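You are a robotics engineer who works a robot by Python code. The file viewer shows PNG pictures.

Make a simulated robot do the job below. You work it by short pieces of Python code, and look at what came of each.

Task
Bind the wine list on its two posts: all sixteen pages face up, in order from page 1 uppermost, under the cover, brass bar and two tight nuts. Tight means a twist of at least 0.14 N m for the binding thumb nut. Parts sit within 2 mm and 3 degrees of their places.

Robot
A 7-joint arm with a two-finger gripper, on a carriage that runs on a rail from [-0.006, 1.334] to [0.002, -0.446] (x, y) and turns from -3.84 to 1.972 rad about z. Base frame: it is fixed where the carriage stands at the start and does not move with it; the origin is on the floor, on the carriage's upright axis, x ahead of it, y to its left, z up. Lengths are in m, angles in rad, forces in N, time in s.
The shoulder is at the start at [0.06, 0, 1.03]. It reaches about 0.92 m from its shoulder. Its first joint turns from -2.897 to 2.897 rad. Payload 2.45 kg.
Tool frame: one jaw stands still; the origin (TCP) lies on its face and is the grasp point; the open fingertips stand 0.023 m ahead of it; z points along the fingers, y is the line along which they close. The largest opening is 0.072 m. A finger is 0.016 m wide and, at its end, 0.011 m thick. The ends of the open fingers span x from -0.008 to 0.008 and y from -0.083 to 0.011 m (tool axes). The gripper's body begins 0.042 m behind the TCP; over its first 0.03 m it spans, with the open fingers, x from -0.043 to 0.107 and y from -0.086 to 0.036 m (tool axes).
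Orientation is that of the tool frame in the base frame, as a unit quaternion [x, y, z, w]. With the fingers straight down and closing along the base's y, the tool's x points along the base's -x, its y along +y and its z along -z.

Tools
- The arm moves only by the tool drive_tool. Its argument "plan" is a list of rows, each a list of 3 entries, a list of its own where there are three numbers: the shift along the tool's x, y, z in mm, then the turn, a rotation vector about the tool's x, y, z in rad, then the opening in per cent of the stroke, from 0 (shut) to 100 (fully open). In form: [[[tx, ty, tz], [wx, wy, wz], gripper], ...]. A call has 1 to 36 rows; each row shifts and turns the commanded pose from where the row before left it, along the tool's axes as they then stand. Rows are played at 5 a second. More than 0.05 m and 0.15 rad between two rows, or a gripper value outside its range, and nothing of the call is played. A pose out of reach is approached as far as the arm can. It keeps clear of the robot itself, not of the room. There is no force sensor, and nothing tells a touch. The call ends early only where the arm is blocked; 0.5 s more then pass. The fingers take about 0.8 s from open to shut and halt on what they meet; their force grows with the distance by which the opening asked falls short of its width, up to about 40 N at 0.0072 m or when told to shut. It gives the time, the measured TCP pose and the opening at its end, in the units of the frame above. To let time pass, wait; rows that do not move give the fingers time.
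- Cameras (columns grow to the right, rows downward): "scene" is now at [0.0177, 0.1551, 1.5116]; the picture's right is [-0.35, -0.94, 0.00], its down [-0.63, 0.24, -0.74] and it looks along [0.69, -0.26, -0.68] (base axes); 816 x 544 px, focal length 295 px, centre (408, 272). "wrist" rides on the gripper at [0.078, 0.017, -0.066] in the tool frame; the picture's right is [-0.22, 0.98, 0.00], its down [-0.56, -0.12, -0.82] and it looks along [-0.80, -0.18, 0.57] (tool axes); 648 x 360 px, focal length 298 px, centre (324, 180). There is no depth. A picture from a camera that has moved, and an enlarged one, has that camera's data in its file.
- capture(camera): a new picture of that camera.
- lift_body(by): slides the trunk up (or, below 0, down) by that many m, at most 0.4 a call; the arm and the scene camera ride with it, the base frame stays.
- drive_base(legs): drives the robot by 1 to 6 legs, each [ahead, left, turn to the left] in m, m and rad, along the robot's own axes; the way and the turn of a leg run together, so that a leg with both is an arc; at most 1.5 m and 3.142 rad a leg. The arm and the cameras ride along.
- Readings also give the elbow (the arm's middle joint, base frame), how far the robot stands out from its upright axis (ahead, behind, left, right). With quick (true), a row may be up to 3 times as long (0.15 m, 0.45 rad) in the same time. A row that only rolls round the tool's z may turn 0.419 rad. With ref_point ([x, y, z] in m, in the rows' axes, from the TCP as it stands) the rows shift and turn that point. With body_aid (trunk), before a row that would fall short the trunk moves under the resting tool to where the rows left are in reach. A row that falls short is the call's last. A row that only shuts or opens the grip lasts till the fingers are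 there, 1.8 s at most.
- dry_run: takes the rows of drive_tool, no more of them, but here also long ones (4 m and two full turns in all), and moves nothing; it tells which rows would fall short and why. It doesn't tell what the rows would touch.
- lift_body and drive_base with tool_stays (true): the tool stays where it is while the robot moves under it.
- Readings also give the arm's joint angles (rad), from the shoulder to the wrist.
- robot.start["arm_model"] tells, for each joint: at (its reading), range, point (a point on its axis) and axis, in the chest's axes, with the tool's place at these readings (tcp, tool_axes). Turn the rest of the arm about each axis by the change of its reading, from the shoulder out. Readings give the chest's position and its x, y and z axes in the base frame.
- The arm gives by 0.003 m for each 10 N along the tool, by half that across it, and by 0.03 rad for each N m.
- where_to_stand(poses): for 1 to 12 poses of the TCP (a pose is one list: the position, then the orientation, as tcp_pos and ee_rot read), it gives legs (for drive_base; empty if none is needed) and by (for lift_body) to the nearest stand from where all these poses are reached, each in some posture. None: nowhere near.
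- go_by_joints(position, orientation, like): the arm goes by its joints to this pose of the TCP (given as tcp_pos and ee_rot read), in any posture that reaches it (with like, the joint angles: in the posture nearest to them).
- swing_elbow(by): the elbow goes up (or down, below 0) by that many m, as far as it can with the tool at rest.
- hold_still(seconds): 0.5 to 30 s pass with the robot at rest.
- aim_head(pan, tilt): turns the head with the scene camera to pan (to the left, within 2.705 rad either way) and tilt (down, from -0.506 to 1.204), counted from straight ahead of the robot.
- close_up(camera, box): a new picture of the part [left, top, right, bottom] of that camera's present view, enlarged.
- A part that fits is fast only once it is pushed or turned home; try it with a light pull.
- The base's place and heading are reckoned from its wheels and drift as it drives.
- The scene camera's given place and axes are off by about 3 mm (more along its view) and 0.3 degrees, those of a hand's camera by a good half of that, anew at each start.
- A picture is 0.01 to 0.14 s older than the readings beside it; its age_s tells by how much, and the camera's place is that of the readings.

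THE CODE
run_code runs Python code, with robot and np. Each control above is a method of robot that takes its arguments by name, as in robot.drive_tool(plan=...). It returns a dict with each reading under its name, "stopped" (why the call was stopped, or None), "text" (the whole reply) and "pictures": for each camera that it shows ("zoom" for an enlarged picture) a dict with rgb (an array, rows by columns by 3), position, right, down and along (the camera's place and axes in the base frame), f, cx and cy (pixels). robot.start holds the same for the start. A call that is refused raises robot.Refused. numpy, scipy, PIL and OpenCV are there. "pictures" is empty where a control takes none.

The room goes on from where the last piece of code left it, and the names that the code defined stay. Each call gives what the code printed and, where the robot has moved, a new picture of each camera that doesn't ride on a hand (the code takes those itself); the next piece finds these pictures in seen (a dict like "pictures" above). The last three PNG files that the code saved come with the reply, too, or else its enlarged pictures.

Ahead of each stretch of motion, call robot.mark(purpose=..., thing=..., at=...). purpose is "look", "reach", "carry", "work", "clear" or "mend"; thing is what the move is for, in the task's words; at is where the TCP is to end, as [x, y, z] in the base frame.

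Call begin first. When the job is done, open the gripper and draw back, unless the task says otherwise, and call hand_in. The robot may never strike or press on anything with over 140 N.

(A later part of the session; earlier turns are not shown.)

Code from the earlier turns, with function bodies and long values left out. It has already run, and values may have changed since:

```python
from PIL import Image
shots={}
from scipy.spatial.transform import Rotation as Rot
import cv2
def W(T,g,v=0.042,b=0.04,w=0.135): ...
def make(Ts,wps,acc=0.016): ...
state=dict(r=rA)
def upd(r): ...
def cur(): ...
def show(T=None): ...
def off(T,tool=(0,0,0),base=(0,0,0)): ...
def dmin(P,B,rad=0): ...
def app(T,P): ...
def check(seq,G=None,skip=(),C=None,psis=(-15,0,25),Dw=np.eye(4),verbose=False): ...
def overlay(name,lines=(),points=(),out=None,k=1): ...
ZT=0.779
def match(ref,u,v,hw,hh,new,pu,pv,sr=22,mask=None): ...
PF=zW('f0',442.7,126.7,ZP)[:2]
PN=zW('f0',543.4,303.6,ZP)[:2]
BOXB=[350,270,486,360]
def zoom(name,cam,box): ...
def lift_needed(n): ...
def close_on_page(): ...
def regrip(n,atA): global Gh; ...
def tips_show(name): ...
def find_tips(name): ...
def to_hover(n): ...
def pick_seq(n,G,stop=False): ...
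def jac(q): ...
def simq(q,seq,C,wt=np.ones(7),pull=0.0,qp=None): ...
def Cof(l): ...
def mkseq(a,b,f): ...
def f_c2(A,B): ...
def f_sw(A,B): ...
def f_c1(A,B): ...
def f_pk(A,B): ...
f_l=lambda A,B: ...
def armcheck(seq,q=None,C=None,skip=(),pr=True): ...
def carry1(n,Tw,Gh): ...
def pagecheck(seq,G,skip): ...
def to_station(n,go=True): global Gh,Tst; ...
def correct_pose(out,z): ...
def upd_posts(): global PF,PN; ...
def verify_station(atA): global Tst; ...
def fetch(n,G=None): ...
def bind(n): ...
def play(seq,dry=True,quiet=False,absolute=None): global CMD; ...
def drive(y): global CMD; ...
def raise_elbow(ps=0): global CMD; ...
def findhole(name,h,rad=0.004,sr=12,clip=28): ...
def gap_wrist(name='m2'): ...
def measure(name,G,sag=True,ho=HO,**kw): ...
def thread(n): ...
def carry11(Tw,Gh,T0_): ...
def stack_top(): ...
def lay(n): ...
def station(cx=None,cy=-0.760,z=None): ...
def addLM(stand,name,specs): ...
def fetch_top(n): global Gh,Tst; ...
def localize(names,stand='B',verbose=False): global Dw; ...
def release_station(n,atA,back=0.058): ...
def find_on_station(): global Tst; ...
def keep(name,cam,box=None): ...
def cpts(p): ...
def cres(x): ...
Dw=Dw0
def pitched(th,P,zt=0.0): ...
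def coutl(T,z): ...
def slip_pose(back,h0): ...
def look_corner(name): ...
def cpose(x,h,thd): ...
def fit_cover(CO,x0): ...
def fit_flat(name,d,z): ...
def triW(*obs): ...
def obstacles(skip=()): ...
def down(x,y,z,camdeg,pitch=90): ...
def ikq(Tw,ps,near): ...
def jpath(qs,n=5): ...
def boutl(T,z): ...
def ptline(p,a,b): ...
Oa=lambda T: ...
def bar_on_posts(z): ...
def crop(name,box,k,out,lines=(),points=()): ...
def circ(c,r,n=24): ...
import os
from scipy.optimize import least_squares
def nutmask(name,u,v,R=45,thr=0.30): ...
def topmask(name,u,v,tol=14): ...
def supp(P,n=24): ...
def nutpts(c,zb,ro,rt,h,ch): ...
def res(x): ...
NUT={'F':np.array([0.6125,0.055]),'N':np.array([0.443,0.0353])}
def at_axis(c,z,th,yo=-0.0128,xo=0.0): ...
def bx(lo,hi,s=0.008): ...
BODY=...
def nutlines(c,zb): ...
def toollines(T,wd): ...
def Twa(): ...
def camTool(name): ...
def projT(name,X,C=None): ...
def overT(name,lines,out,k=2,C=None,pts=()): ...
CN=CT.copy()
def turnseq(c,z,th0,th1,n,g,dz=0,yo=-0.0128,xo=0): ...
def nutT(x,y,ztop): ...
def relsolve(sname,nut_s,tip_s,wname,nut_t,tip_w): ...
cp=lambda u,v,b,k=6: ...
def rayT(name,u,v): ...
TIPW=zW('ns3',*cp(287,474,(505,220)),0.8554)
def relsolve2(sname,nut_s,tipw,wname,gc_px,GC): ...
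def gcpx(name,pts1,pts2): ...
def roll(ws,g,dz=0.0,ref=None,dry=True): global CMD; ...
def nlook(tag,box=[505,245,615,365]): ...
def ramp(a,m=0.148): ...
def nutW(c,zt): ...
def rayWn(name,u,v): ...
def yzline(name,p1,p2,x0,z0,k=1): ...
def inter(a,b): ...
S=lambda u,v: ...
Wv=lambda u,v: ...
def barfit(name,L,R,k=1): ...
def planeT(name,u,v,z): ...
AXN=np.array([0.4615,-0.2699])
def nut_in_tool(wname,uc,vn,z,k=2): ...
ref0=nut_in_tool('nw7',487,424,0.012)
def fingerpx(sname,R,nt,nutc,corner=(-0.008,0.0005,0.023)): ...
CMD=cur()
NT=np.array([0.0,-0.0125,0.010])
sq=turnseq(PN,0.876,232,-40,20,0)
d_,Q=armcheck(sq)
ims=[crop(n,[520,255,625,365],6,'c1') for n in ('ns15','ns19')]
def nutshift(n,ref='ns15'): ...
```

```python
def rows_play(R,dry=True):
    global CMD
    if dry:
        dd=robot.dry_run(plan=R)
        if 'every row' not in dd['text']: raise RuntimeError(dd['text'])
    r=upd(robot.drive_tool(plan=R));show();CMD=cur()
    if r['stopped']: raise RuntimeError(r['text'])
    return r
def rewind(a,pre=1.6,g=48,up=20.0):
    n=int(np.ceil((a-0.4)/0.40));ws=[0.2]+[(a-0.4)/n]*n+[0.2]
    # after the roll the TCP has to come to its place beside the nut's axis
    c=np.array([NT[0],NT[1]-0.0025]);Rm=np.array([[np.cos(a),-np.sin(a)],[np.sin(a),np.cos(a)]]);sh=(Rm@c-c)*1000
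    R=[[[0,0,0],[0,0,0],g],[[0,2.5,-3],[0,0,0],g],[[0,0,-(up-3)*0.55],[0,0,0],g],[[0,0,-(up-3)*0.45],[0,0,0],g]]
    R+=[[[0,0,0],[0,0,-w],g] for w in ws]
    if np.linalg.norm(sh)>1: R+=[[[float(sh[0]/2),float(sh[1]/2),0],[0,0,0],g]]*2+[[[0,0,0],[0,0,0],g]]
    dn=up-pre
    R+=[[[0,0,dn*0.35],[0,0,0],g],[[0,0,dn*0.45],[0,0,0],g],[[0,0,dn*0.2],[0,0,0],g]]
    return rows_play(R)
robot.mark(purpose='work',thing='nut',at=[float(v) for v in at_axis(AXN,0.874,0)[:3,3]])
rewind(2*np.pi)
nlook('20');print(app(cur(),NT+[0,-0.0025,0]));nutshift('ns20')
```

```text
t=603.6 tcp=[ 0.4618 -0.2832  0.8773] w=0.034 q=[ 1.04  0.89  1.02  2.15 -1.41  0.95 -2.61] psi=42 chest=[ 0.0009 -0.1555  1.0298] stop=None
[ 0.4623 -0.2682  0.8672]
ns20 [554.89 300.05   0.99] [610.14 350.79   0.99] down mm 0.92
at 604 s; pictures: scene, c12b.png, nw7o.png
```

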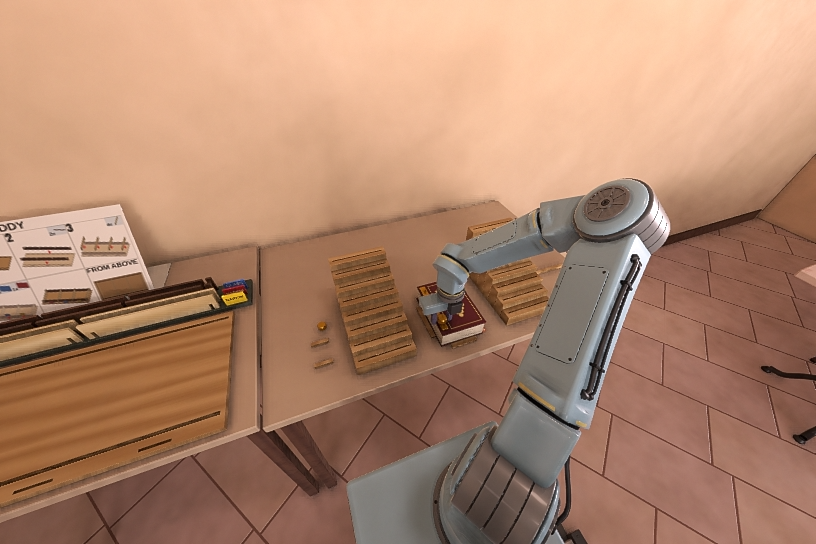

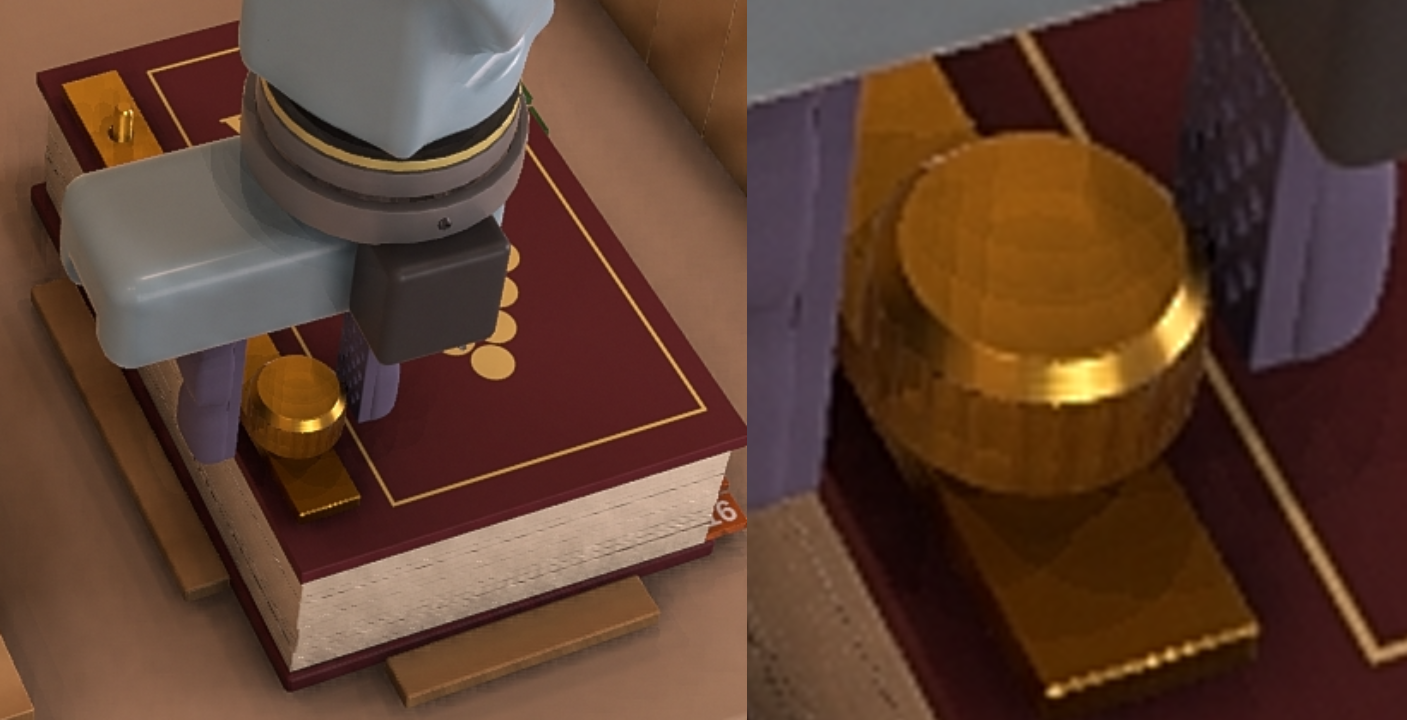

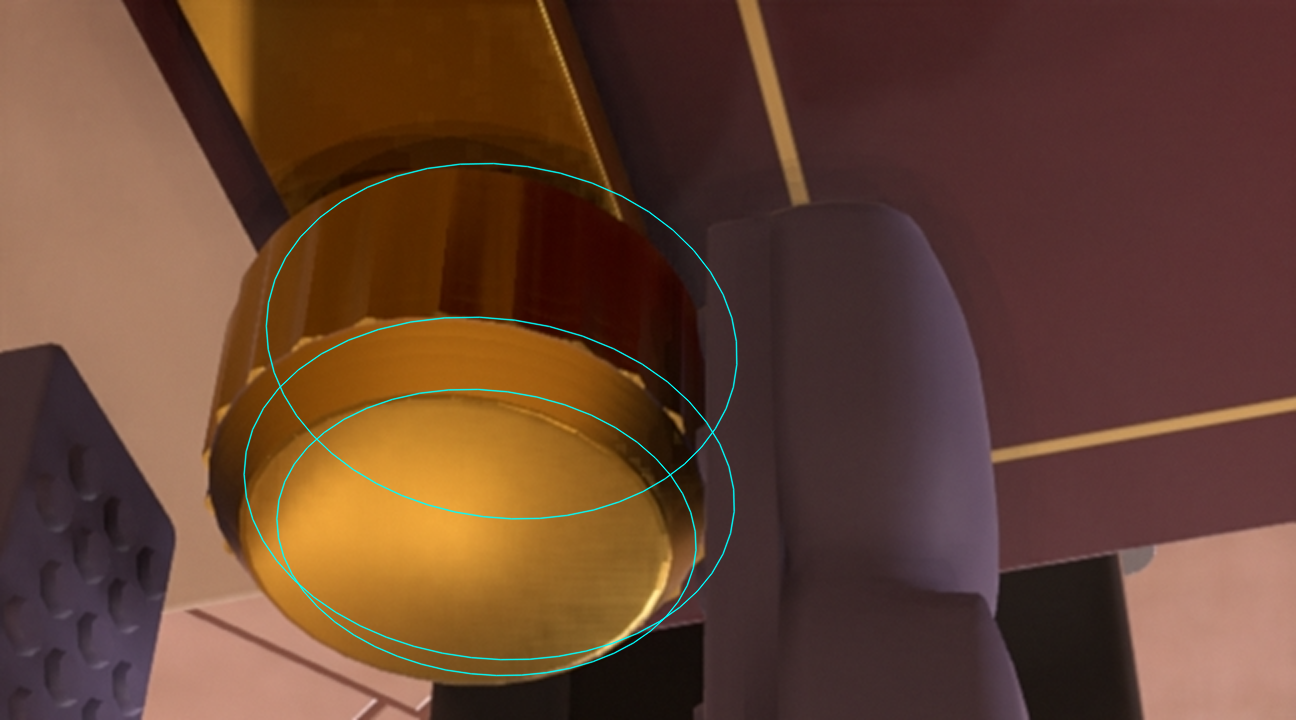

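```python
def head(T=None):
    T=cur() if T is None else T;return np.arctan2(T[1,0],T[0,0])
def regrip(dy,dz=0.0,dx=0.0,g=48):
    return rows_play([[[dx,dy,dz],[0,0,0],g],[[0,0,0],[0,0,0],0]],dry=False)
def stroke(parts,tag,pre=0.0012,lim=11):
    h0=head();tot=0;keep(f'k{tag}_0','wrist',[225,65,405,165]);ims=[shots[f'k{tag}_0']['rgb']]
    for i,a in enumerate(parts):
        r=roll(ramp(a),0,dz=a/(2*np.pi)*0.001+(pre if i==0 else 0));tot+=a
        lag=((head()-(h0-tot)+np.pi)%(2*np.pi)-np.pi)*1000;print('  total lag',round(lag,1))
        keep(f'k{tag}_{i+1}','wrist',[225,65,405,165]);ims.append(shots[f'k{tag}_{i+1}']['rgb'])
        if r['stopped'] or lag>lim: break
    while len(ims)<4: ims.append(ims[0]*0)
    Image.fromarray(np.vstack([np.hstack(ims[:2]),np.hstack(ims[2:4])])).save('a2.png')
    return tot,lag
regrip(-1.9,0.5)
print(stroke([2*np.pi/3]*3,'a'))
keep('ns21','scene',BOXB)
try: nutshift('ns21')
except Exception as e: print(e)
```

```text
t=604.8 tcp=[ 0.4612 -0.2811  0.8754] w=0.0243 q=[ 1.04  0.89  1.02  2.15 -1.41  0.95 -2.6 ] psi=42 chest=[ 0.0009 -0.1554  1.0297] stop=None
t=608.4 tcp=[ 0.4509 -0.2621  0.8758] w=0.0243 q=[ 0.92  0.79  0.87  2.2  -1.27  0.78 -0.48] psi=33 chest=[ 0.0012 -0.1555  1.0304] stop=None
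heading 237.9 lag mrad -2.7 axis pt [ 0.4615 -0.2688  0.8658] tilt [-0.0025 -0.0037]
  total lag -2.7
t=611.9 tcp=[ 0.4732 -0.2634  0.8753] w=0.0243 q=[ 0.67  0.68  0.54  2.13 -0.87  0.59  1.35] psi=19 chest=[ 0.0005 -0.1556  1.0301] stop=None
heading 117.9 lag mrad -0.0 axis pt [ 0.4622 -0.2693  0.8653] tilt [ 0.0007 -0.0027]
  total lag -2.7
t=615.5 tcp=[ 0.4606 -0.2815  0.8743] w=0.0243 q=[ 0.32  0.6   0.01  2.15 -0.13  0.44  2.78] psi=0 chest=[ 0.0007 -0.1554  1.0297] stop=None
heading 357.82 lag mrad -1.3 axis pt [ 0.4611 -0.269   0.8643] tilt [ 0. -0.]
  total lag -4.0
(6.283185307179586, np.float64(-4.0028015520370275))
ns21 [556.22 301.18   0.94] [611.1  350.42   0.96] down mm 2.01
at 615 s; pictures: scene, a2.png
```

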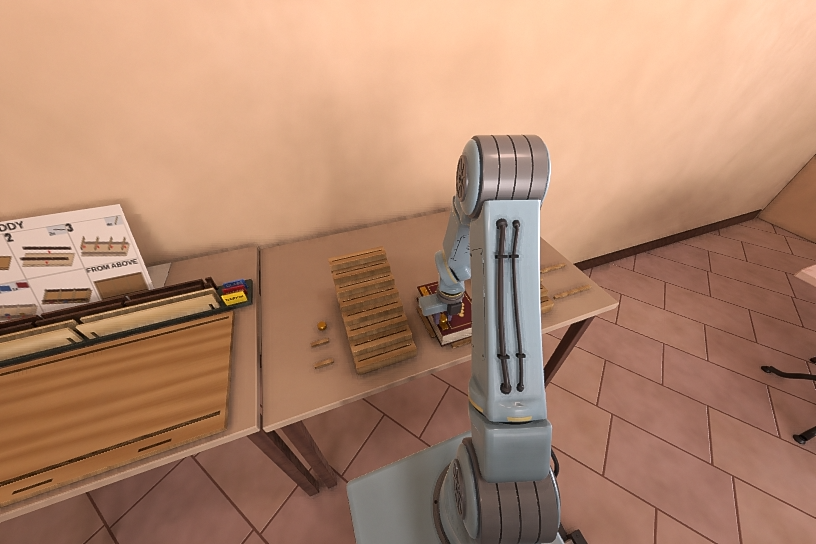

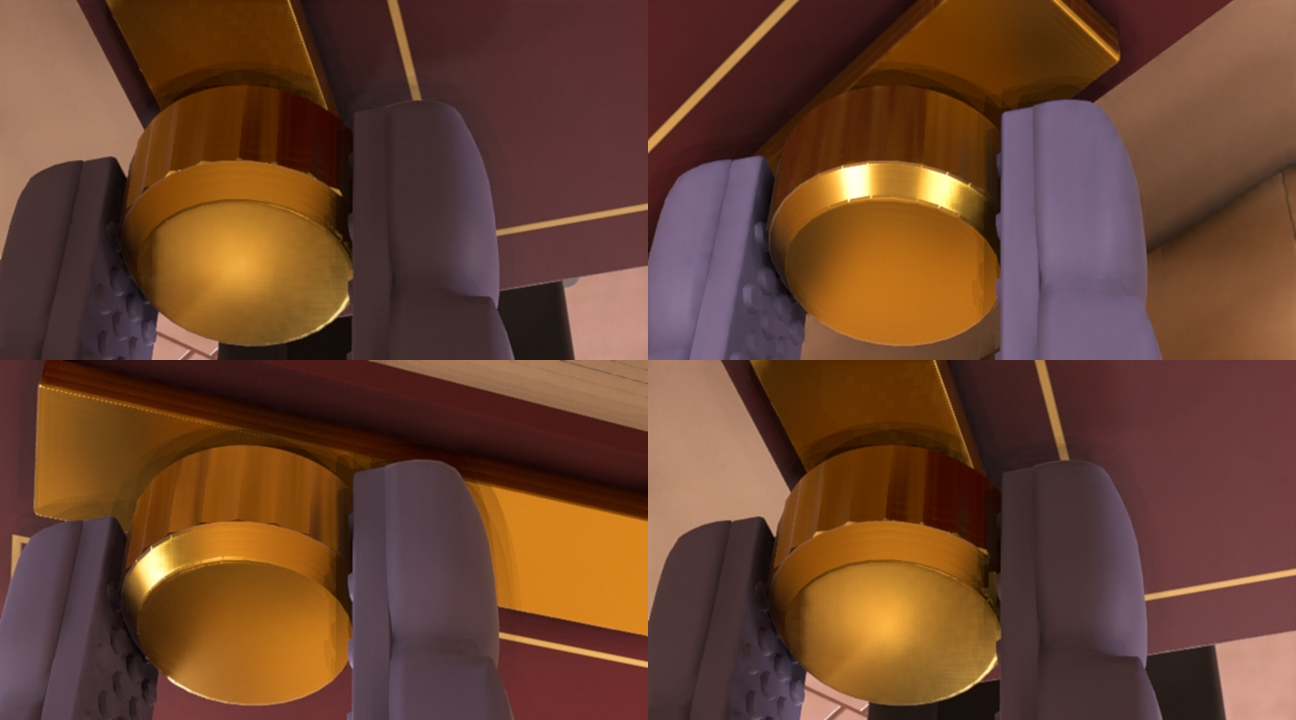

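```python
def rewind(a,pre=1.2,g=48,up=20.0,back=2.0):
    n=int(np.ceil((a-0.4)/0.40));ws=[0.2]+[(a-0.4)/n]*n+[0.2]
    c=np.array([NT[0],NT[1]-0.0025]);Rm=np.array([[np.cos(a),-np.sin(a)],[np.sin(a),np.cos(a)]]);sh=(Rm@c-c)*1000
    R=[[[0,0,0],[0,0,0],g],[[0,2.5,-3],[0,0,0],g],[[0,0,-(up-3)*0.55],[0,0,0],g],[[0,0,-(up-3)*0.45],[0,0,0],g]]
    R+=[[[0,0,0],[0,0,-w],g] for w in ws]
    if np.linalg.norm(sh)>1: R+=[[[float(sh[0]/2),float(sh[1]/2),0],[0,0,0],g]]*2+[[[0,0,0],[0,0,0],g]]
    dn=up-pre
    R+=[[[0,0,dn*0.35],[0,0,0],g],[[0,0,dn*0.45],[0,0,0],g],[[0,-back*0.4,dn*0.2],[0,0,0],g],[[0,-back*0.6,0],[0,0,0],g]]
    return rows_play(R)
robot.mark(purpose='work',thing='nut',at=[float(v) for v in at_axis(AXN,0.873,0)[:3,3]])
rewind(2*np.pi,pre=1.0)
print(app(cur(),NT))
rows_play([[[0,0,0],[0,0,0],0]],dry=False)
print(stroke([2*np.pi/3]*3,'b'))
keep('ns22','scene',BOXB)
try: nutshift('ns22')
except Exception as e: print(e)
```

```text
t=621.0 tcp=[ 0.4612 -0.2823  0.8755] w=0.0342 q=[ 1.05  0.9   1.03  2.15 -1.42  0.96 -2.61] psi=42 chest=[ 0.0012 -0.1557  1.0294] stop=None
[ 0.4616 -0.2699  0.8654]
t=621.8 tcp=[ 0.4614 -0.2825  0.8756] w=0.0246 q=[ 1.05  0.9   1.03  2.15 -1.42  0.96 -2.61] psi=42 chest=[ 0.0011 -0.1554  1.0294] stop=None
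t=625.3 tcp=[ 0.4509 -0.2622  0.8756] w=0.0246 q=[ 0.94  0.8   0.89  2.2  -1.28  0.8  -0.48] psi=34 chest=[ 0.0011 -0.1555  1.0298] stop=None
heading 238.05 lag mrad 0.0 axis pt [ 0.4615 -0.2688  0.8656] tilt [-0.0008 -0.0027]
  total lag 0.0
t=628.9 tcp=[ 0.4713 -0.2645  0.8751] w=0.0246 q=[ 0.7   0.69  0.58  2.13 -0.91  0.62  1.38] psi=20 chest=[ 0.0011 -0.1555  1.0298] stop=None
heading 117.64 lag mrad -7.2 axis pt [ 0.4602 -0.2703  0.8651] tilt [-0.0034  0.0021]
  total lag -7.2
t=632.6 tcp=[ 0.4619 -0.2811  0.8748] w=0.0246 q=[ 0.3   0.61 -0.    2.15 -0.1   0.45  2.75] psi=-0 chest=[ 0.001  -0.1557  1.0299] stop=None
heading 357.82 lag mrad 3.2 axis pt [ 0.4624 -0.2686  0.8648] tilt [ 0. -0.]
  total lag -4.0
(6.283185307179586, np.float64(-3.9988390099079396))
ns22 [556.45 302.46   0.93] [611.36 350.18   0.97] down mm 3.12
at 633 s; pictures: scene, a2.png
```

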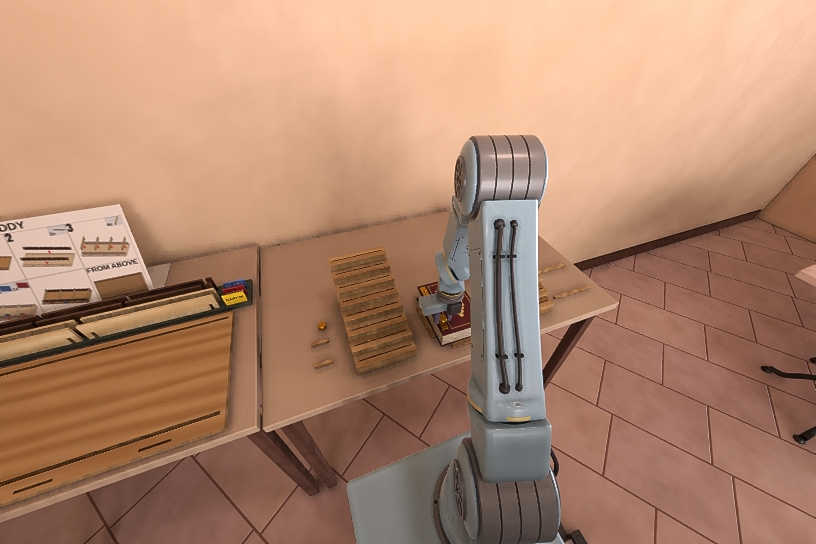

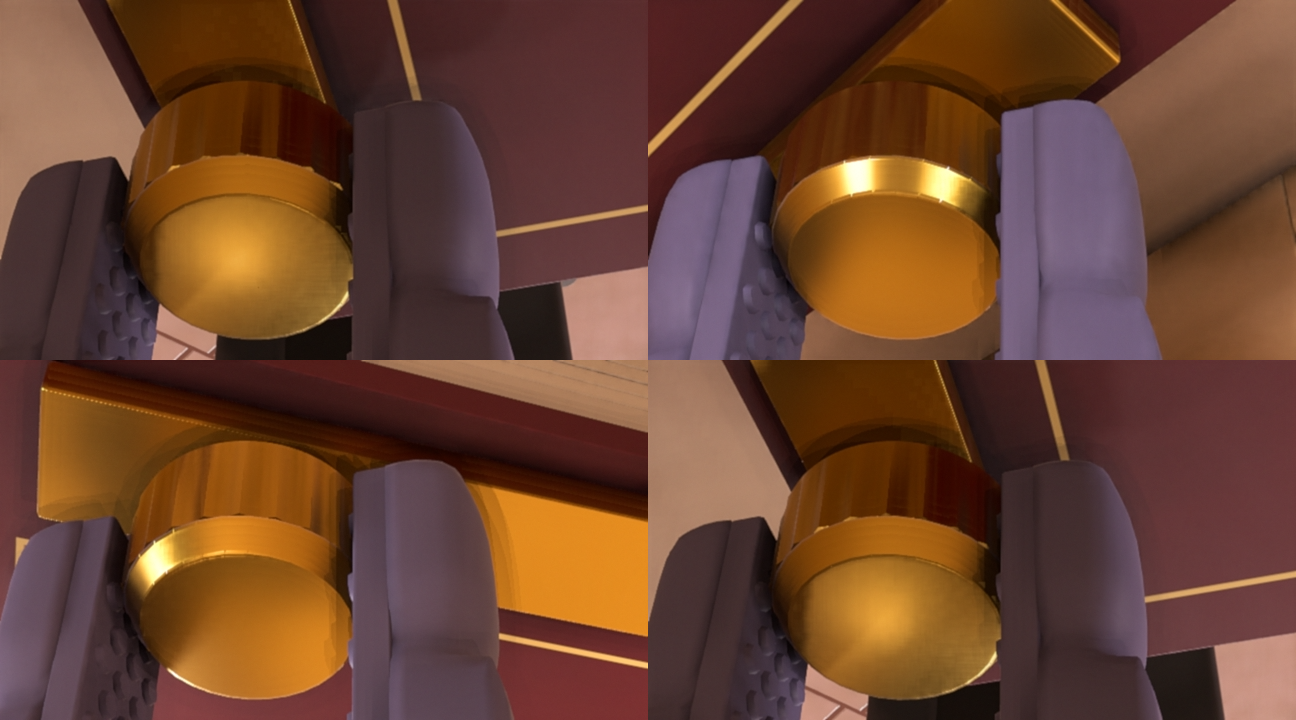

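```python
robot.mark(purpose='work',thing='nut',at=[float(v) for v in at_axis(AXN,0.872,0)[:3,3]])
rewind(2*np.pi,pre=-0.5,up=19)
print(app(cur(),NT))
rows_play([[[0,0,0],[0,0,0],0]],dry=False)
print(stroke([2*np.pi/3]*3,'c',pre=0.0005,lim=7))
keep('ns23','scene',BOXB)
try: nutshift('ns23')
except Exception as e: print(e)
```

```text
t=638.2 tcp=[ 0.4601 -0.2828  0.8742] w=0.0345 q=[ 1.04  0.9   1.02  2.15 -1.42  0.96 -2.6 ] psi=42 chest=[ 0.0003 -0.1556  1.0304] stop=None
[ 0.4605 -0.2704  0.8641]
t=639.1 tcp=[ 0.4603 -0.2813  0.874 ] w=0.0245 q=[ 1.04  0.9   1.02  2.15 -1.42  0.96 -2.6 ] psi=42 chest=[ 0.0002 -0.1554  1.0304] stop=None
t=642.8 tcp=[ 0.4511 -0.2637  0.8736] w=0.024 q=[ 0.93  0.8   0.88  2.2  -1.28  0.79 -0.48] psi=33 chest=[ 0.0002 -0.1556  1.0302] stop=None
heading 237.64 lag mrad -5.2 axis pt [ 0.4617 -0.2704  0.8636] tilt [-0.0008 -0.0027]
  total lag -5.2
t=646.2 tcp=[ 0.472  -0.2636  0.8726] w=0.024 q=[ 0.7   0.7   0.58  2.13 -0.93  0.62  1.38] psi=21 chest=[ 0.0001 -0.1556  1.0305] stop=None
heading 118.25 lag mrad 10.6 axis pt [ 0.4609 -0.2696  0.8627] tilt [-0.0048 -0.0041]
  total lag 5.5
t=649.6 tcp=[ 0.4627 -0.282   0.8722] w=0.0248 q=[ 0.32  0.61  0.01  2.15 -0.13  0.44  2.77] psi=0 chest=[ 0.0018 -0.1559  1.03  ] stop=None
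heading 358.28 lag mrad 0.6 axis pt [ 0.4631 -0.2695  0.8622] tilt [-0.002  0.002]
  total lag 6.0
(6.283185307179586, np.float64(6.004249274411677))
ns23 [557.08 302.42   0.94] [612.06 349.46   0.96] down mm 3.62
at 650 s; pictures: scene, a2.png
```

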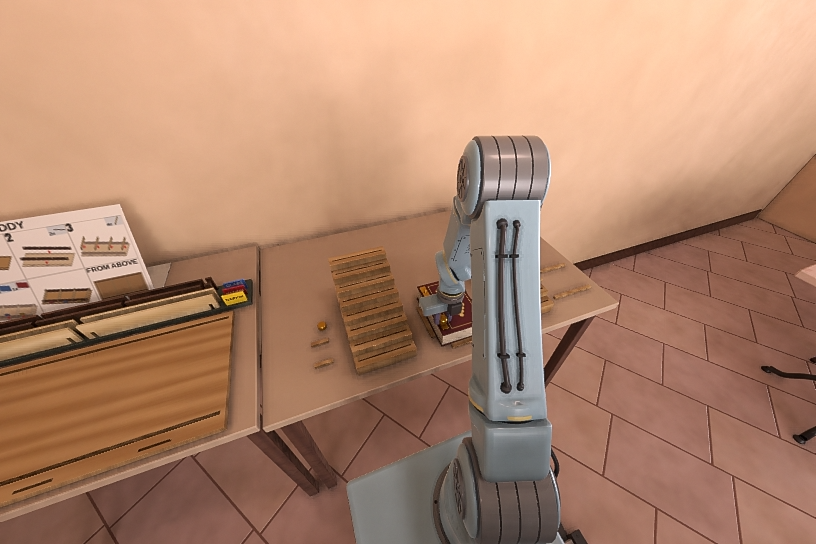

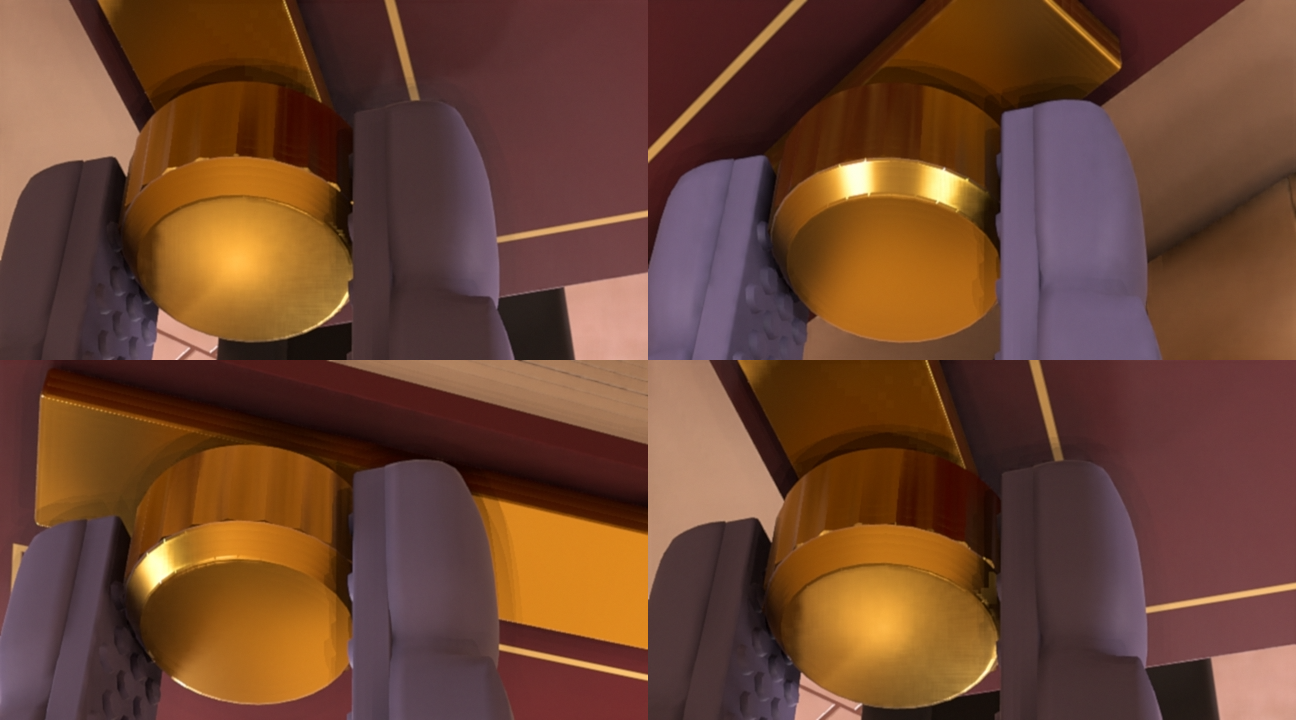

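```python
keep('t0','wrist',[250,75,358,135]);keep('t0f','wrist');keep('t0s','scene',BOXB)
roll([0.06,0.07],0)
keep('t1','wrist',[250,75,358,135]);keep('t1f','wrist');keep('t1s','scene',BOXB)
g=lambda n:np.clip((shots[n]['rgb']/255.)**0.7*255,0,255).astype(np.uint8)
Image.fromarray(np.vstack([g('t0'),g('t1')])).resize((972,1080),Image.BICUBIC).save('a2.png')
ims=[crop(n,[520,265,600,345],8,'c1') for n in ('t0s','t1s')]
Image.fromarray(np.hstack(ims)).save('a1.png')
for f in ('_t.png','c1.png'): os.remove(f)
```

```text
t=650.3 tcp=[ 0.4596 -0.2822  0.8719] w=0.0248 q=[ 0.26  0.61 -0.06  2.15 -0.02  0.44  2.8 ] psi=-2 chest=[ 0.0017 -0.1559  1.0304] stop=None
heading 350.71 lag mrad -2.1 axis pt [ 0.4616 -0.2699  0.8619] tilt [-0.0041 -0.0017]
at 650 s; pictures: scene, a2.png, a1.png
```

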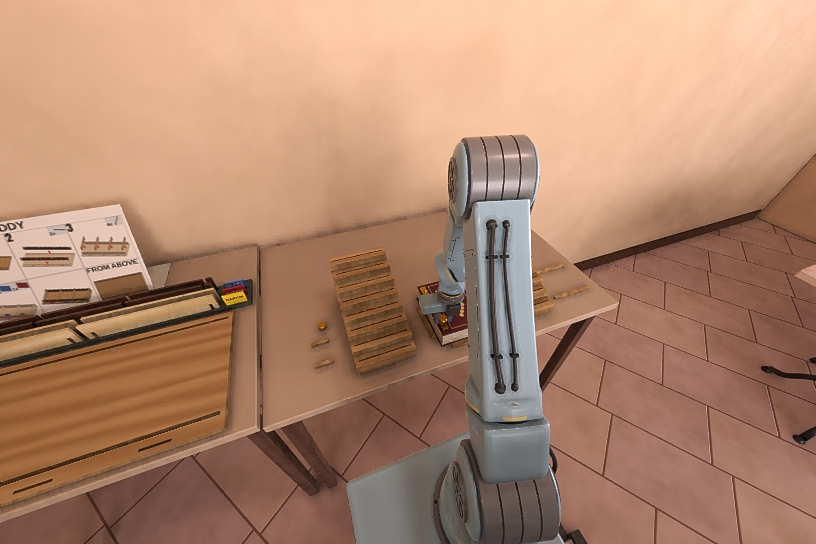

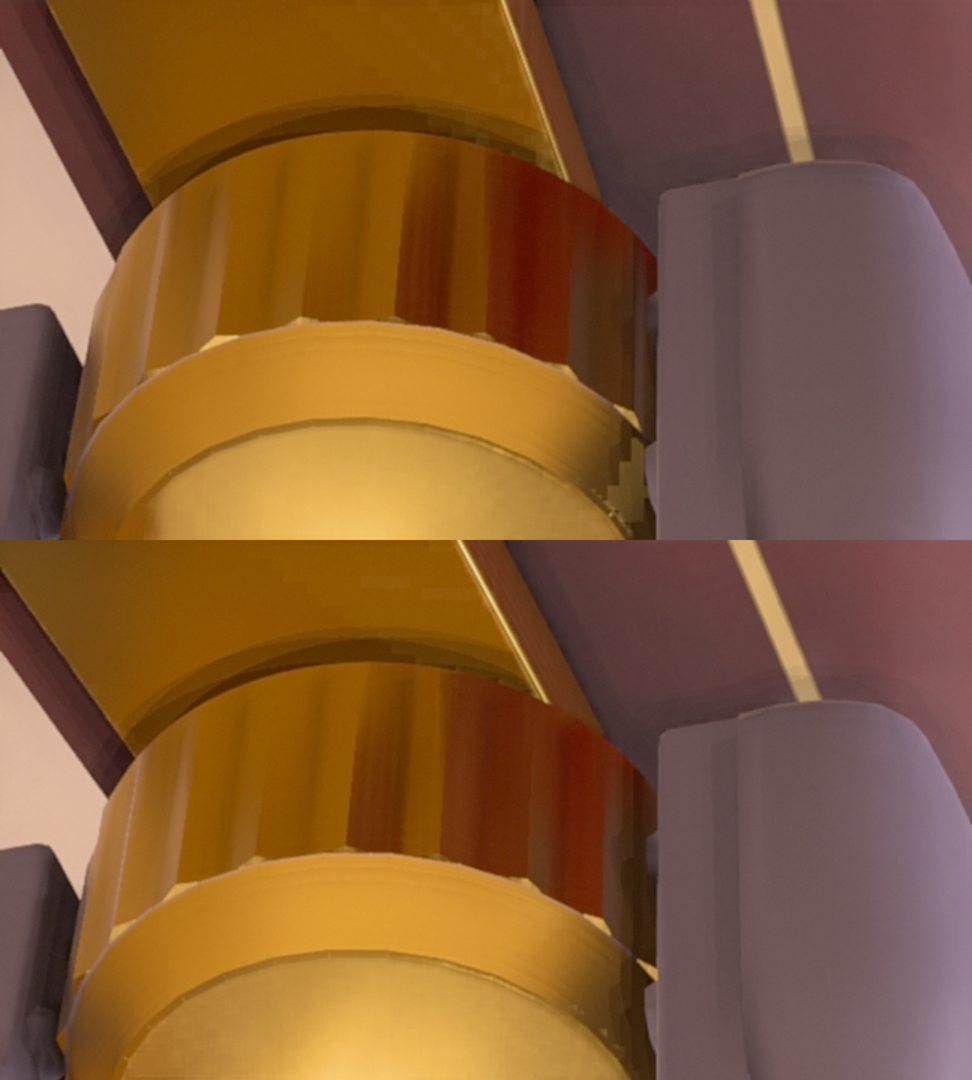

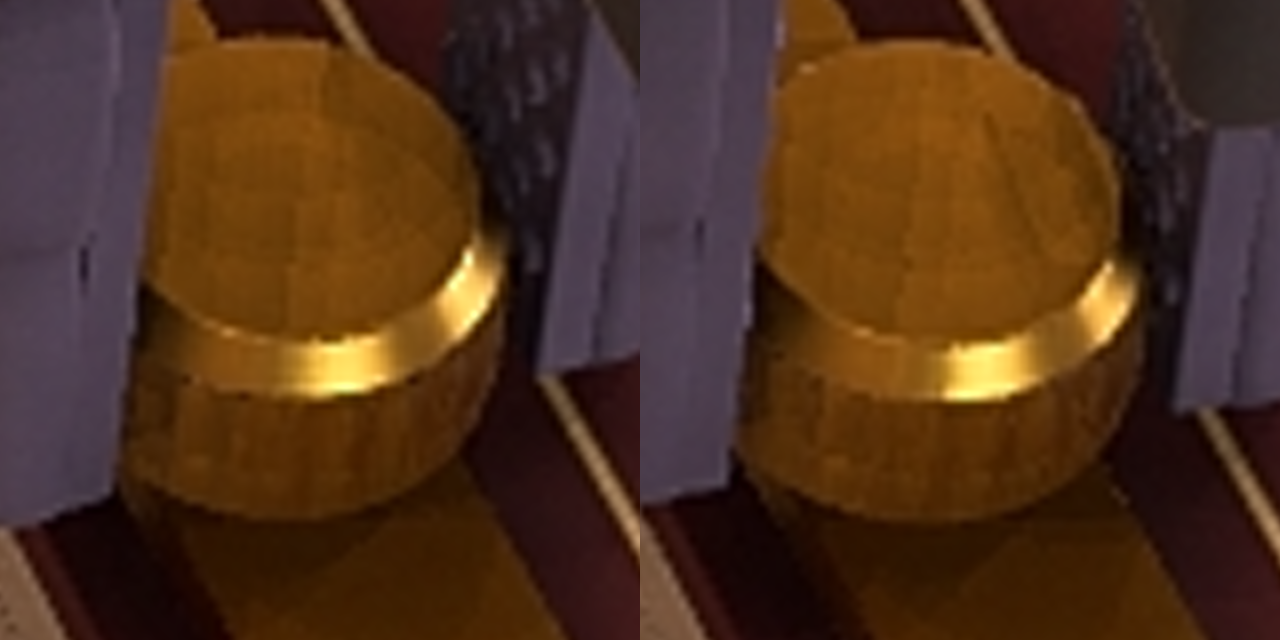

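```python
def rotbetween(n0,n1,boxes):
    a=cv2.cvtColor(shots[n0]['rgb'],cv2.COLOR_RGB2GRAY);b=cv2.cvtColor(shots[n1]['rgb'],cv2.COLOR_RGB2GRAY)
    m=np.zeros_like(a)
    for x0,y0,x1,y1 in boxes: m[y0:y1,x0:x1]=255
    p=cv2.goodFeaturesToTrack(a,200,0.02,5,mask=m);q,st,er=cv2.calcOpticalFlowPyrLK(a,b,p,None,winSize=(15,15),maxLevel=2)
    p=p[st[:,0]==1,0];q=q[st[:,0]==1,0];s=shots[n0]
    ray=lambda P:(lambda d:d/np.linalg.norm(d,axis=1)[:,None])(np.c_[(P[:,0]-s['cx'])/s['f'],(P[:,1]-s['cy'])/s['f'],np.ones(len(P))]@CN[:3,:3].T)
    A,B=ray(p),ray(q)
    sol=least_squares(lambda w:(Rot.from_rotvec(w).apply(B)-A).ravel()*300,[0,0,0],loss='cauchy',f_scale=0.2)
    print(len(p),'pts; hand turned (tool axes, mrad)',(sol.x*1000).round(2),'median res px',np.median(np.abs(sol.fun)).round(2));return sol.x
h0=head()
robot.mark(purpose='clear',thing='nut',at=[float(v) for v in off(cur(),base=[0,0,0.03])[:3,3]])
rows_play([[[0,0,0],[0,0,0],48]],dry=False)
print('reading spring-back mrad',round((h0-head())*1000,1))
keep('t2f','wrist');keep('t2s','scene',BOXB)
Image.fromarray(np.vstack([shots['t1f']['rgb'],shots['t2f']['rgb']])).resize((972,1080),Image.BICUBIC).save('a2.png')
rotbetween('t1f','t2f',[(470,190,648,360)])
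rotbetween('t0f','t1f',[(470,190,648,360)])
```

```text
t=650.9 tcp=[ 0.459  -0.283   0.8729] w=0.0346 q=[ 0.26  0.61 -0.06  2.16 -0.02  0.44  2.8 ] psi=-2 chest=[ 0.0018 -0.1561  1.0304] stop=None
reading spring-back mrad 2.0
149 pts; hand turned (tool axes, mrad) [1.24 0.28 4.85] median res px 0.04
163 pts; hand turned (tool axes, mrad) [102.03 -60.08  -0.62] median res px 5.79
at 651 s; pictures: scene, a2.png
```

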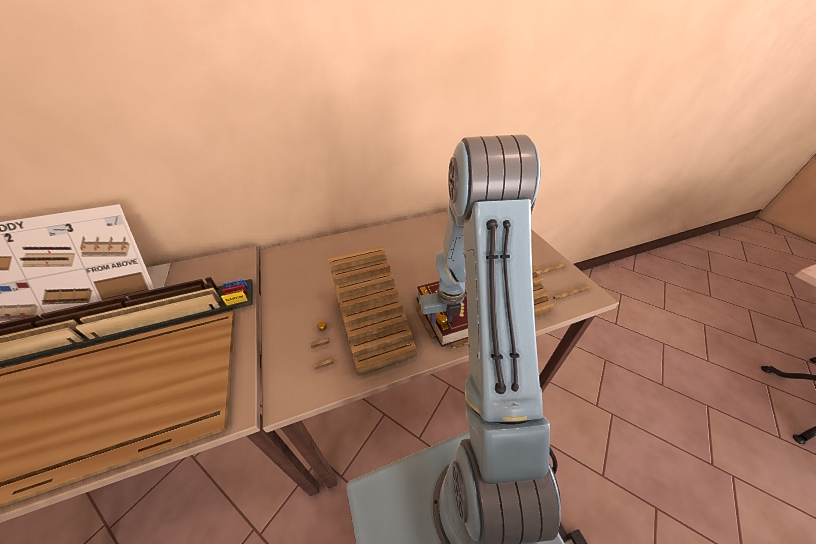

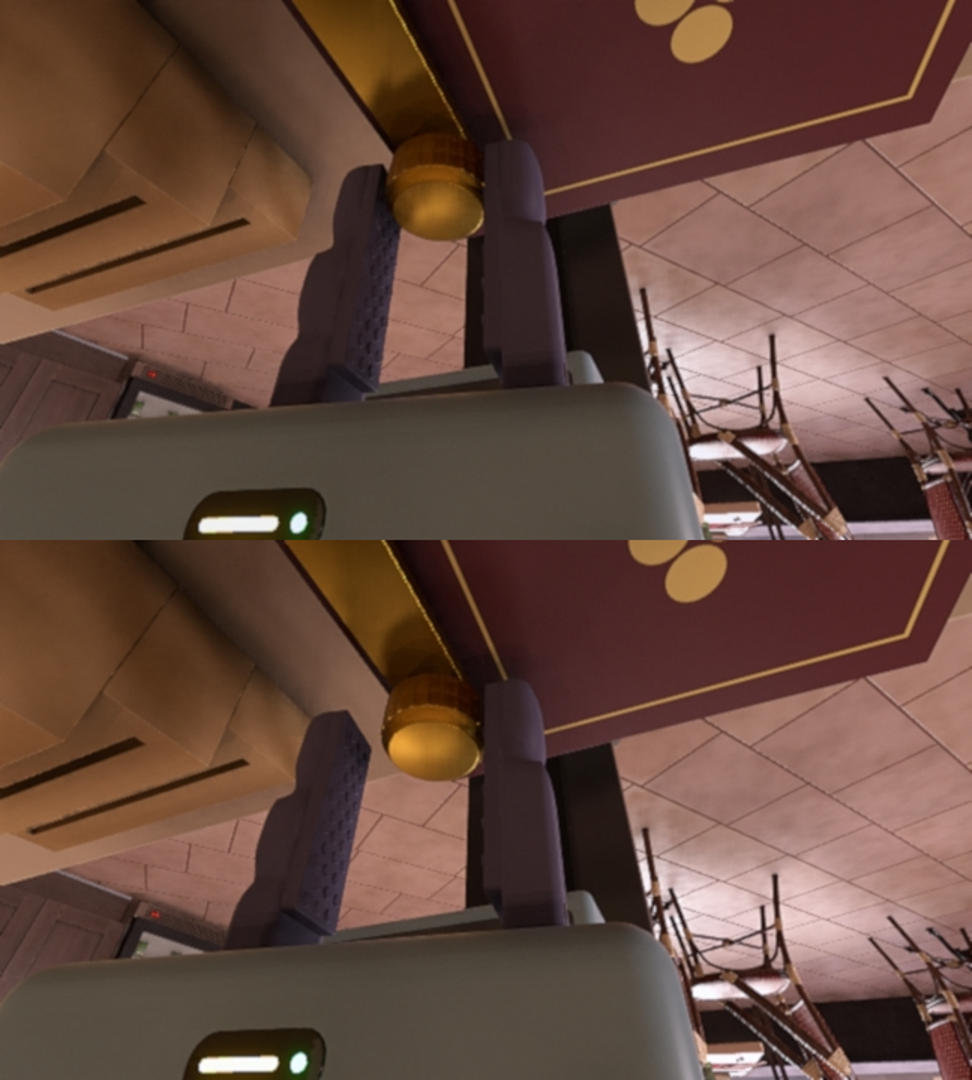

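```python
B=obstacles()
for th in range(0,360,15):
    T=at_axis(NUT['F'],0.807,th,yo=-0.016);a=dmin(app(T,BODY),B);w_=dmin(app(T,[[0,0,-z] for z in np.linspace(0.12,0.19,5)]),B,0.055)
    print(th,round(a[0],3),round(w_[0],3),end=' | ')
print()
for th in range(0,150,10):
    T=at_axis(PF,0.871,th);a=dmin(app(T,BODY),B);print(th,round(a[0],3),a[1],end=' | ')
print()
T0=cur()
Th=Oa(at_axis(NUT['F'],0.84,90,yo=-0.017))
w1=off(T0,tool=[0,0.0025,0],base=[0,0,0.035])
w2=Oa(down(0.475,-0.15,0.935,25));w3=Oa(down(0.52,0.055,0.925,75));w4=Oa(at_axis(NUT['F']+[-0.005,0.004],0.885,90,yo=-0.017))
seq=make(T0,[W(w1,48,v=0.02,b=0.015),W(w2,48,b=0.05),W(w3,48,b=0.05),W(w4,48,b=0.02),W(Th,48,v=0.025)])
seq[0]=(off(seq[0][0],tool=[0,0.001,0]),48)
check(seq[1:],Dw=Dw,psis=(0,10));d_,Q=armcheck(seq);print(Q[-1])
sq=[(Oa(at_axis(NUT['F'],z,90,yo=-0.017)),48) for z in (0.83,0.82,0.807)];armcheck(sq,q=Q[-1])
for T,g_ in seq: print(T[:3,3].round(3),round(np.degrees(head(T))%360),end=' | ')
```

```text
0 0.007 -0.004 | 15 0.007 -0.003 | 30 0.009 -0.002 | 45 0.009 0.001 | 60 0.01 0.004 | 75 0.014 0.007 | 90 0.022 0.011 | 105 0.022 0.015 | 120 0.007 0.019 | 135 0.0 0.023 | 150 0.0 0.025 | 165 0.0 0.027 | 180 0.0 0.027 | 195 0.0 0.027 | 210 0.0 0.025 | 225 0.0 0.023 | 240 0.0 0.02 | 255 0.0 0.016 | 270 0.0 0.012 | 285 0.0 0.008 | 300 0.0 0.004 | 315 0.0 0.001 | 330 0.0 -0.002 | 345 0.0 -0.003 | 
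0 0.012 stepL5 | 10 0.014 stepL5 | 20 0.023 stepL4 | 30 0.024 stepL4 | 40 0.023 stepL6 | 50 0.009 stepL6 | 60 0.0 stepL6 | 70 0.0 stepL6 | 80 0.0 stepL6 | 90 0.002 stepL5 | 100 0.002 stepL5 | 110 0.004 stepL5 | 120 0.015 stepL5 | 130 0.022 stepL4 | 140 0.024 stepL4 | 
17 rows {'body': (0.0193, 'stepL5', 16), 'fingers': (0.029, 'post1', 0), 'wrist': (0.0159, 'stepL6', 16), 'joint': (0.1486, None, 0), 'arm': (0.048, 'stepL7', 16)}
arm {'upper': (0.311, 'stepL5', 17), 'elbow': (0.291, 'stepL5', 17), 'fore': (0.056, 'stepL7', 17), 'wrist': (0.016, 'stepL6', 17)} joint margin 0.21 psi -2 -> 15
[-0.1722  0.9794  0.3072  1.4331 -0.6044  0.9152  1.9421]
arm {'upper': (0.289, 'stepL5', 2), 'elbow': (0.269, 'stepL5', 2), 'fore': (0.035, 'stepL6', 2), 'wrist': (0.011, 'stepL5', 2)} joint margin 1.02 psi 15 -> 14
[ 0.459 -0.285  0.886] 351 | [ 0.459 -0.282  0.906] 351 | [ 0.461 -0.26   0.913] 357 | [ 0.465 -0.231  0.919] 5 | [ 0.468 -0.201  0.926] 12 | [ 0.471 -0.171  0.931] 20 | [ 0.476 -0.14   0.934] 28 | [ 0.483 -0.109  0.934] 35 | [ 0.489 -0.077  0.932] 43 | [ 0.496 -0.046  0.931] 51 | [ 0.503 -0.014  0.929] 59 | [0.51  0.017 0.928] 66 | [0.527 0.043 0.922] 74 | [0.561 0.054 0.909] 81 | [0.6   0.056 0.895] 87 | [0.622 0.056 0.877] 90 | [0.626 0.054 0.853] 90 | [0.628 0.053 0.841] 90 |
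at 651 s; pictures: none, as the robot has not moved
```

```python
T0=cur()
Th=Oa(at_axis(NUT['F'],0.84,98,yo=-0.017))
w1=off(T0,tool=[0,0.0025,0],base=[0,0,0.035])
w2=Oa(down(0.475,-0.15,0.935,28));w3=Oa(down(0.52,0.058,0.925,82));w4=Oa(at_axis(NUT['F']+[-0.005,0.005],0.885,98,yo=-0.017))
seq=make(T0,[W(w1,48,v=0.02,b=0.015),W(w2,48,b=0.05),W(w3,48,b=0.05),W(w4,48,b=0.02),W(Th,48,v=0.025)])
seq=[(off(T0,tool=[0,0.0015,-0.003]),48)]+seq
check(seq[2:],Dw=Dw,psis=(0,10))
robot.mark(purpose='reach',thing='nut',at=[float(v) for v in Oa(at_axis(NUT['F'],0.809,98,yo=-0.0145))[:3,3]])
play(seq)
keep('fs0','scene',[270,270,406,360]);keep('fw0','wrist');keep('fw1','wrist',[225,35,405,135])
Ti=np.linalg.inv(Twa())
overT('fw1',[app(Ti,L) for L in nutW(NUT['F'],ZT+0.018)],'nw7o',C=CN)
Image.fromarray(cv2.resize(shots['fw0']['rgb'],None,fx=2,fy=2,interpolation=cv2.INTER_CUBIC)).save('a2.png')
overlay('fs0',toollines(Twa(),state['r']['gripper_width'])+nutW(NUT['F'],ZT+0.018),out='a1')
```

```text
18 rows {'body': (0.0193, 'stepL5', 17), 'fingers': (0.029, 'post1', 0), 'wrist': (0.018, 'stepL6', 17), 'joint': (0.1491, None, 0), 'arm': (0.0494, 'stepL7', 17)}
t=655.3 tcp=[0.6294 0.0547 0.8387] w=0.0346 q=[-0.23  0.97  0.21  1.42 -0.5   0.9   1.74] psi=10 chest=[ 0.0019 -0.156   1.0299] stop=None err_mm=[ 1.9 -0.5 -2.2] rot_mrad=[-5.4 -3.2  0.9]
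at 655 s; pictures: scene, nw7o.png, a2.png, a1.png
```

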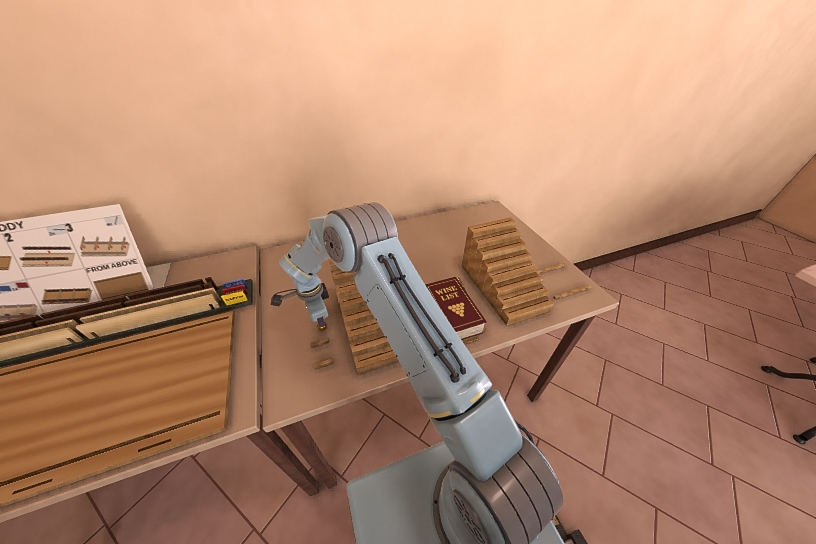

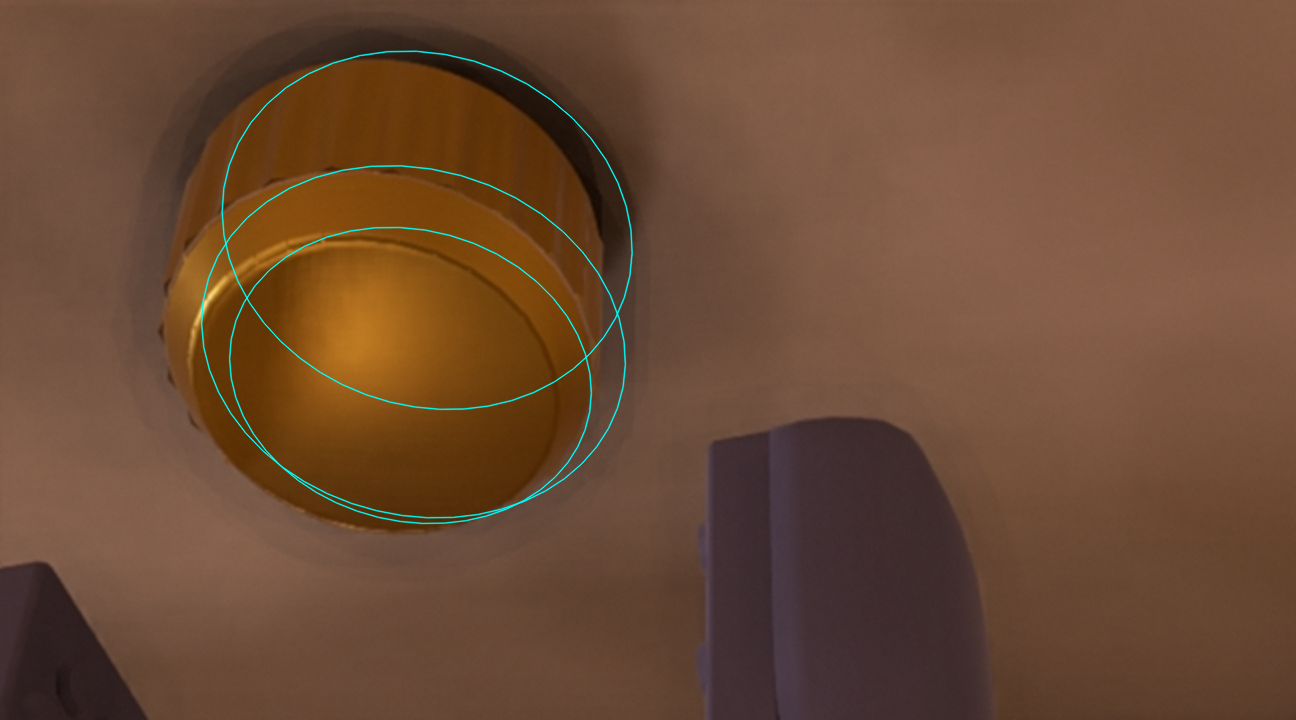

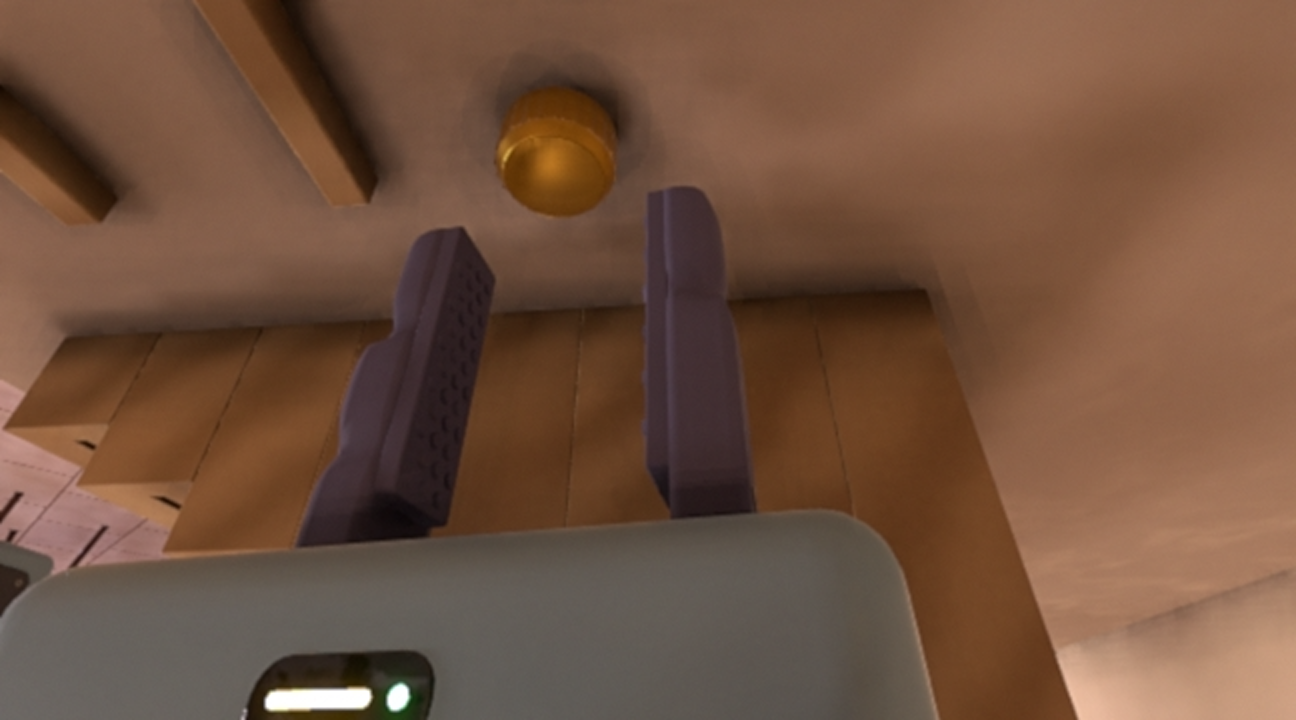

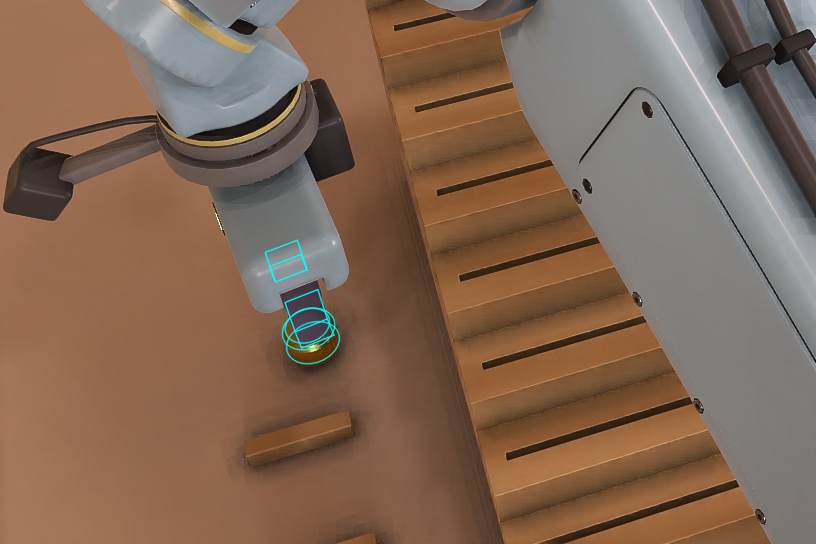

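```python
print(app(Ti,np.r_[NUT['F'],ZT+0.018]))
for z in (0.038,0.039,0.040,0.041,0.042):
    nt=nut_in_tool('fw1',374.5,238,z);P=projT('fw1',circ(nt,0.0108,96),CN);print(nt,'width',(P[:,0].max()-P[:,0].min())*2)
P=projT('nw7',circ(ref0,0.0108,96),CN);print('ref width',(P[:,0].max()-P[:,0].min())*2,'seen 416')
a=crop('fs0',[260,275,360,375],7,'c1');b=crop('fs0',[260,275,360,375],7,'c1',toollines(Twa(),state['r']['gripper_width'])[2:]+nutW(NUT['F'],ZT+0.018))
Image.fromarray(np.hstack([a,b])).save('c12b.png')
for f in ('_t.png','c1.png'): os.remove(f)
```

```text
[ 0.001  -0.0189  0.0408]
[ 0.0025 -0.0204  0.038 ] width 369.32945777914483
[ 0.0019 -0.0207  0.039 ] width 366.04039455159534
[ 0.0012 -0.021   0.04  ] width 362.80939577053664
[ 0.0006 -0.0214  0.041 ] width 359.63493730163043
[-0.     -0.0217  0.042 ] width 356.5155478905832
ref width 416.3720028102047 seen 416
at 655 s; pictures: c12b.png
```

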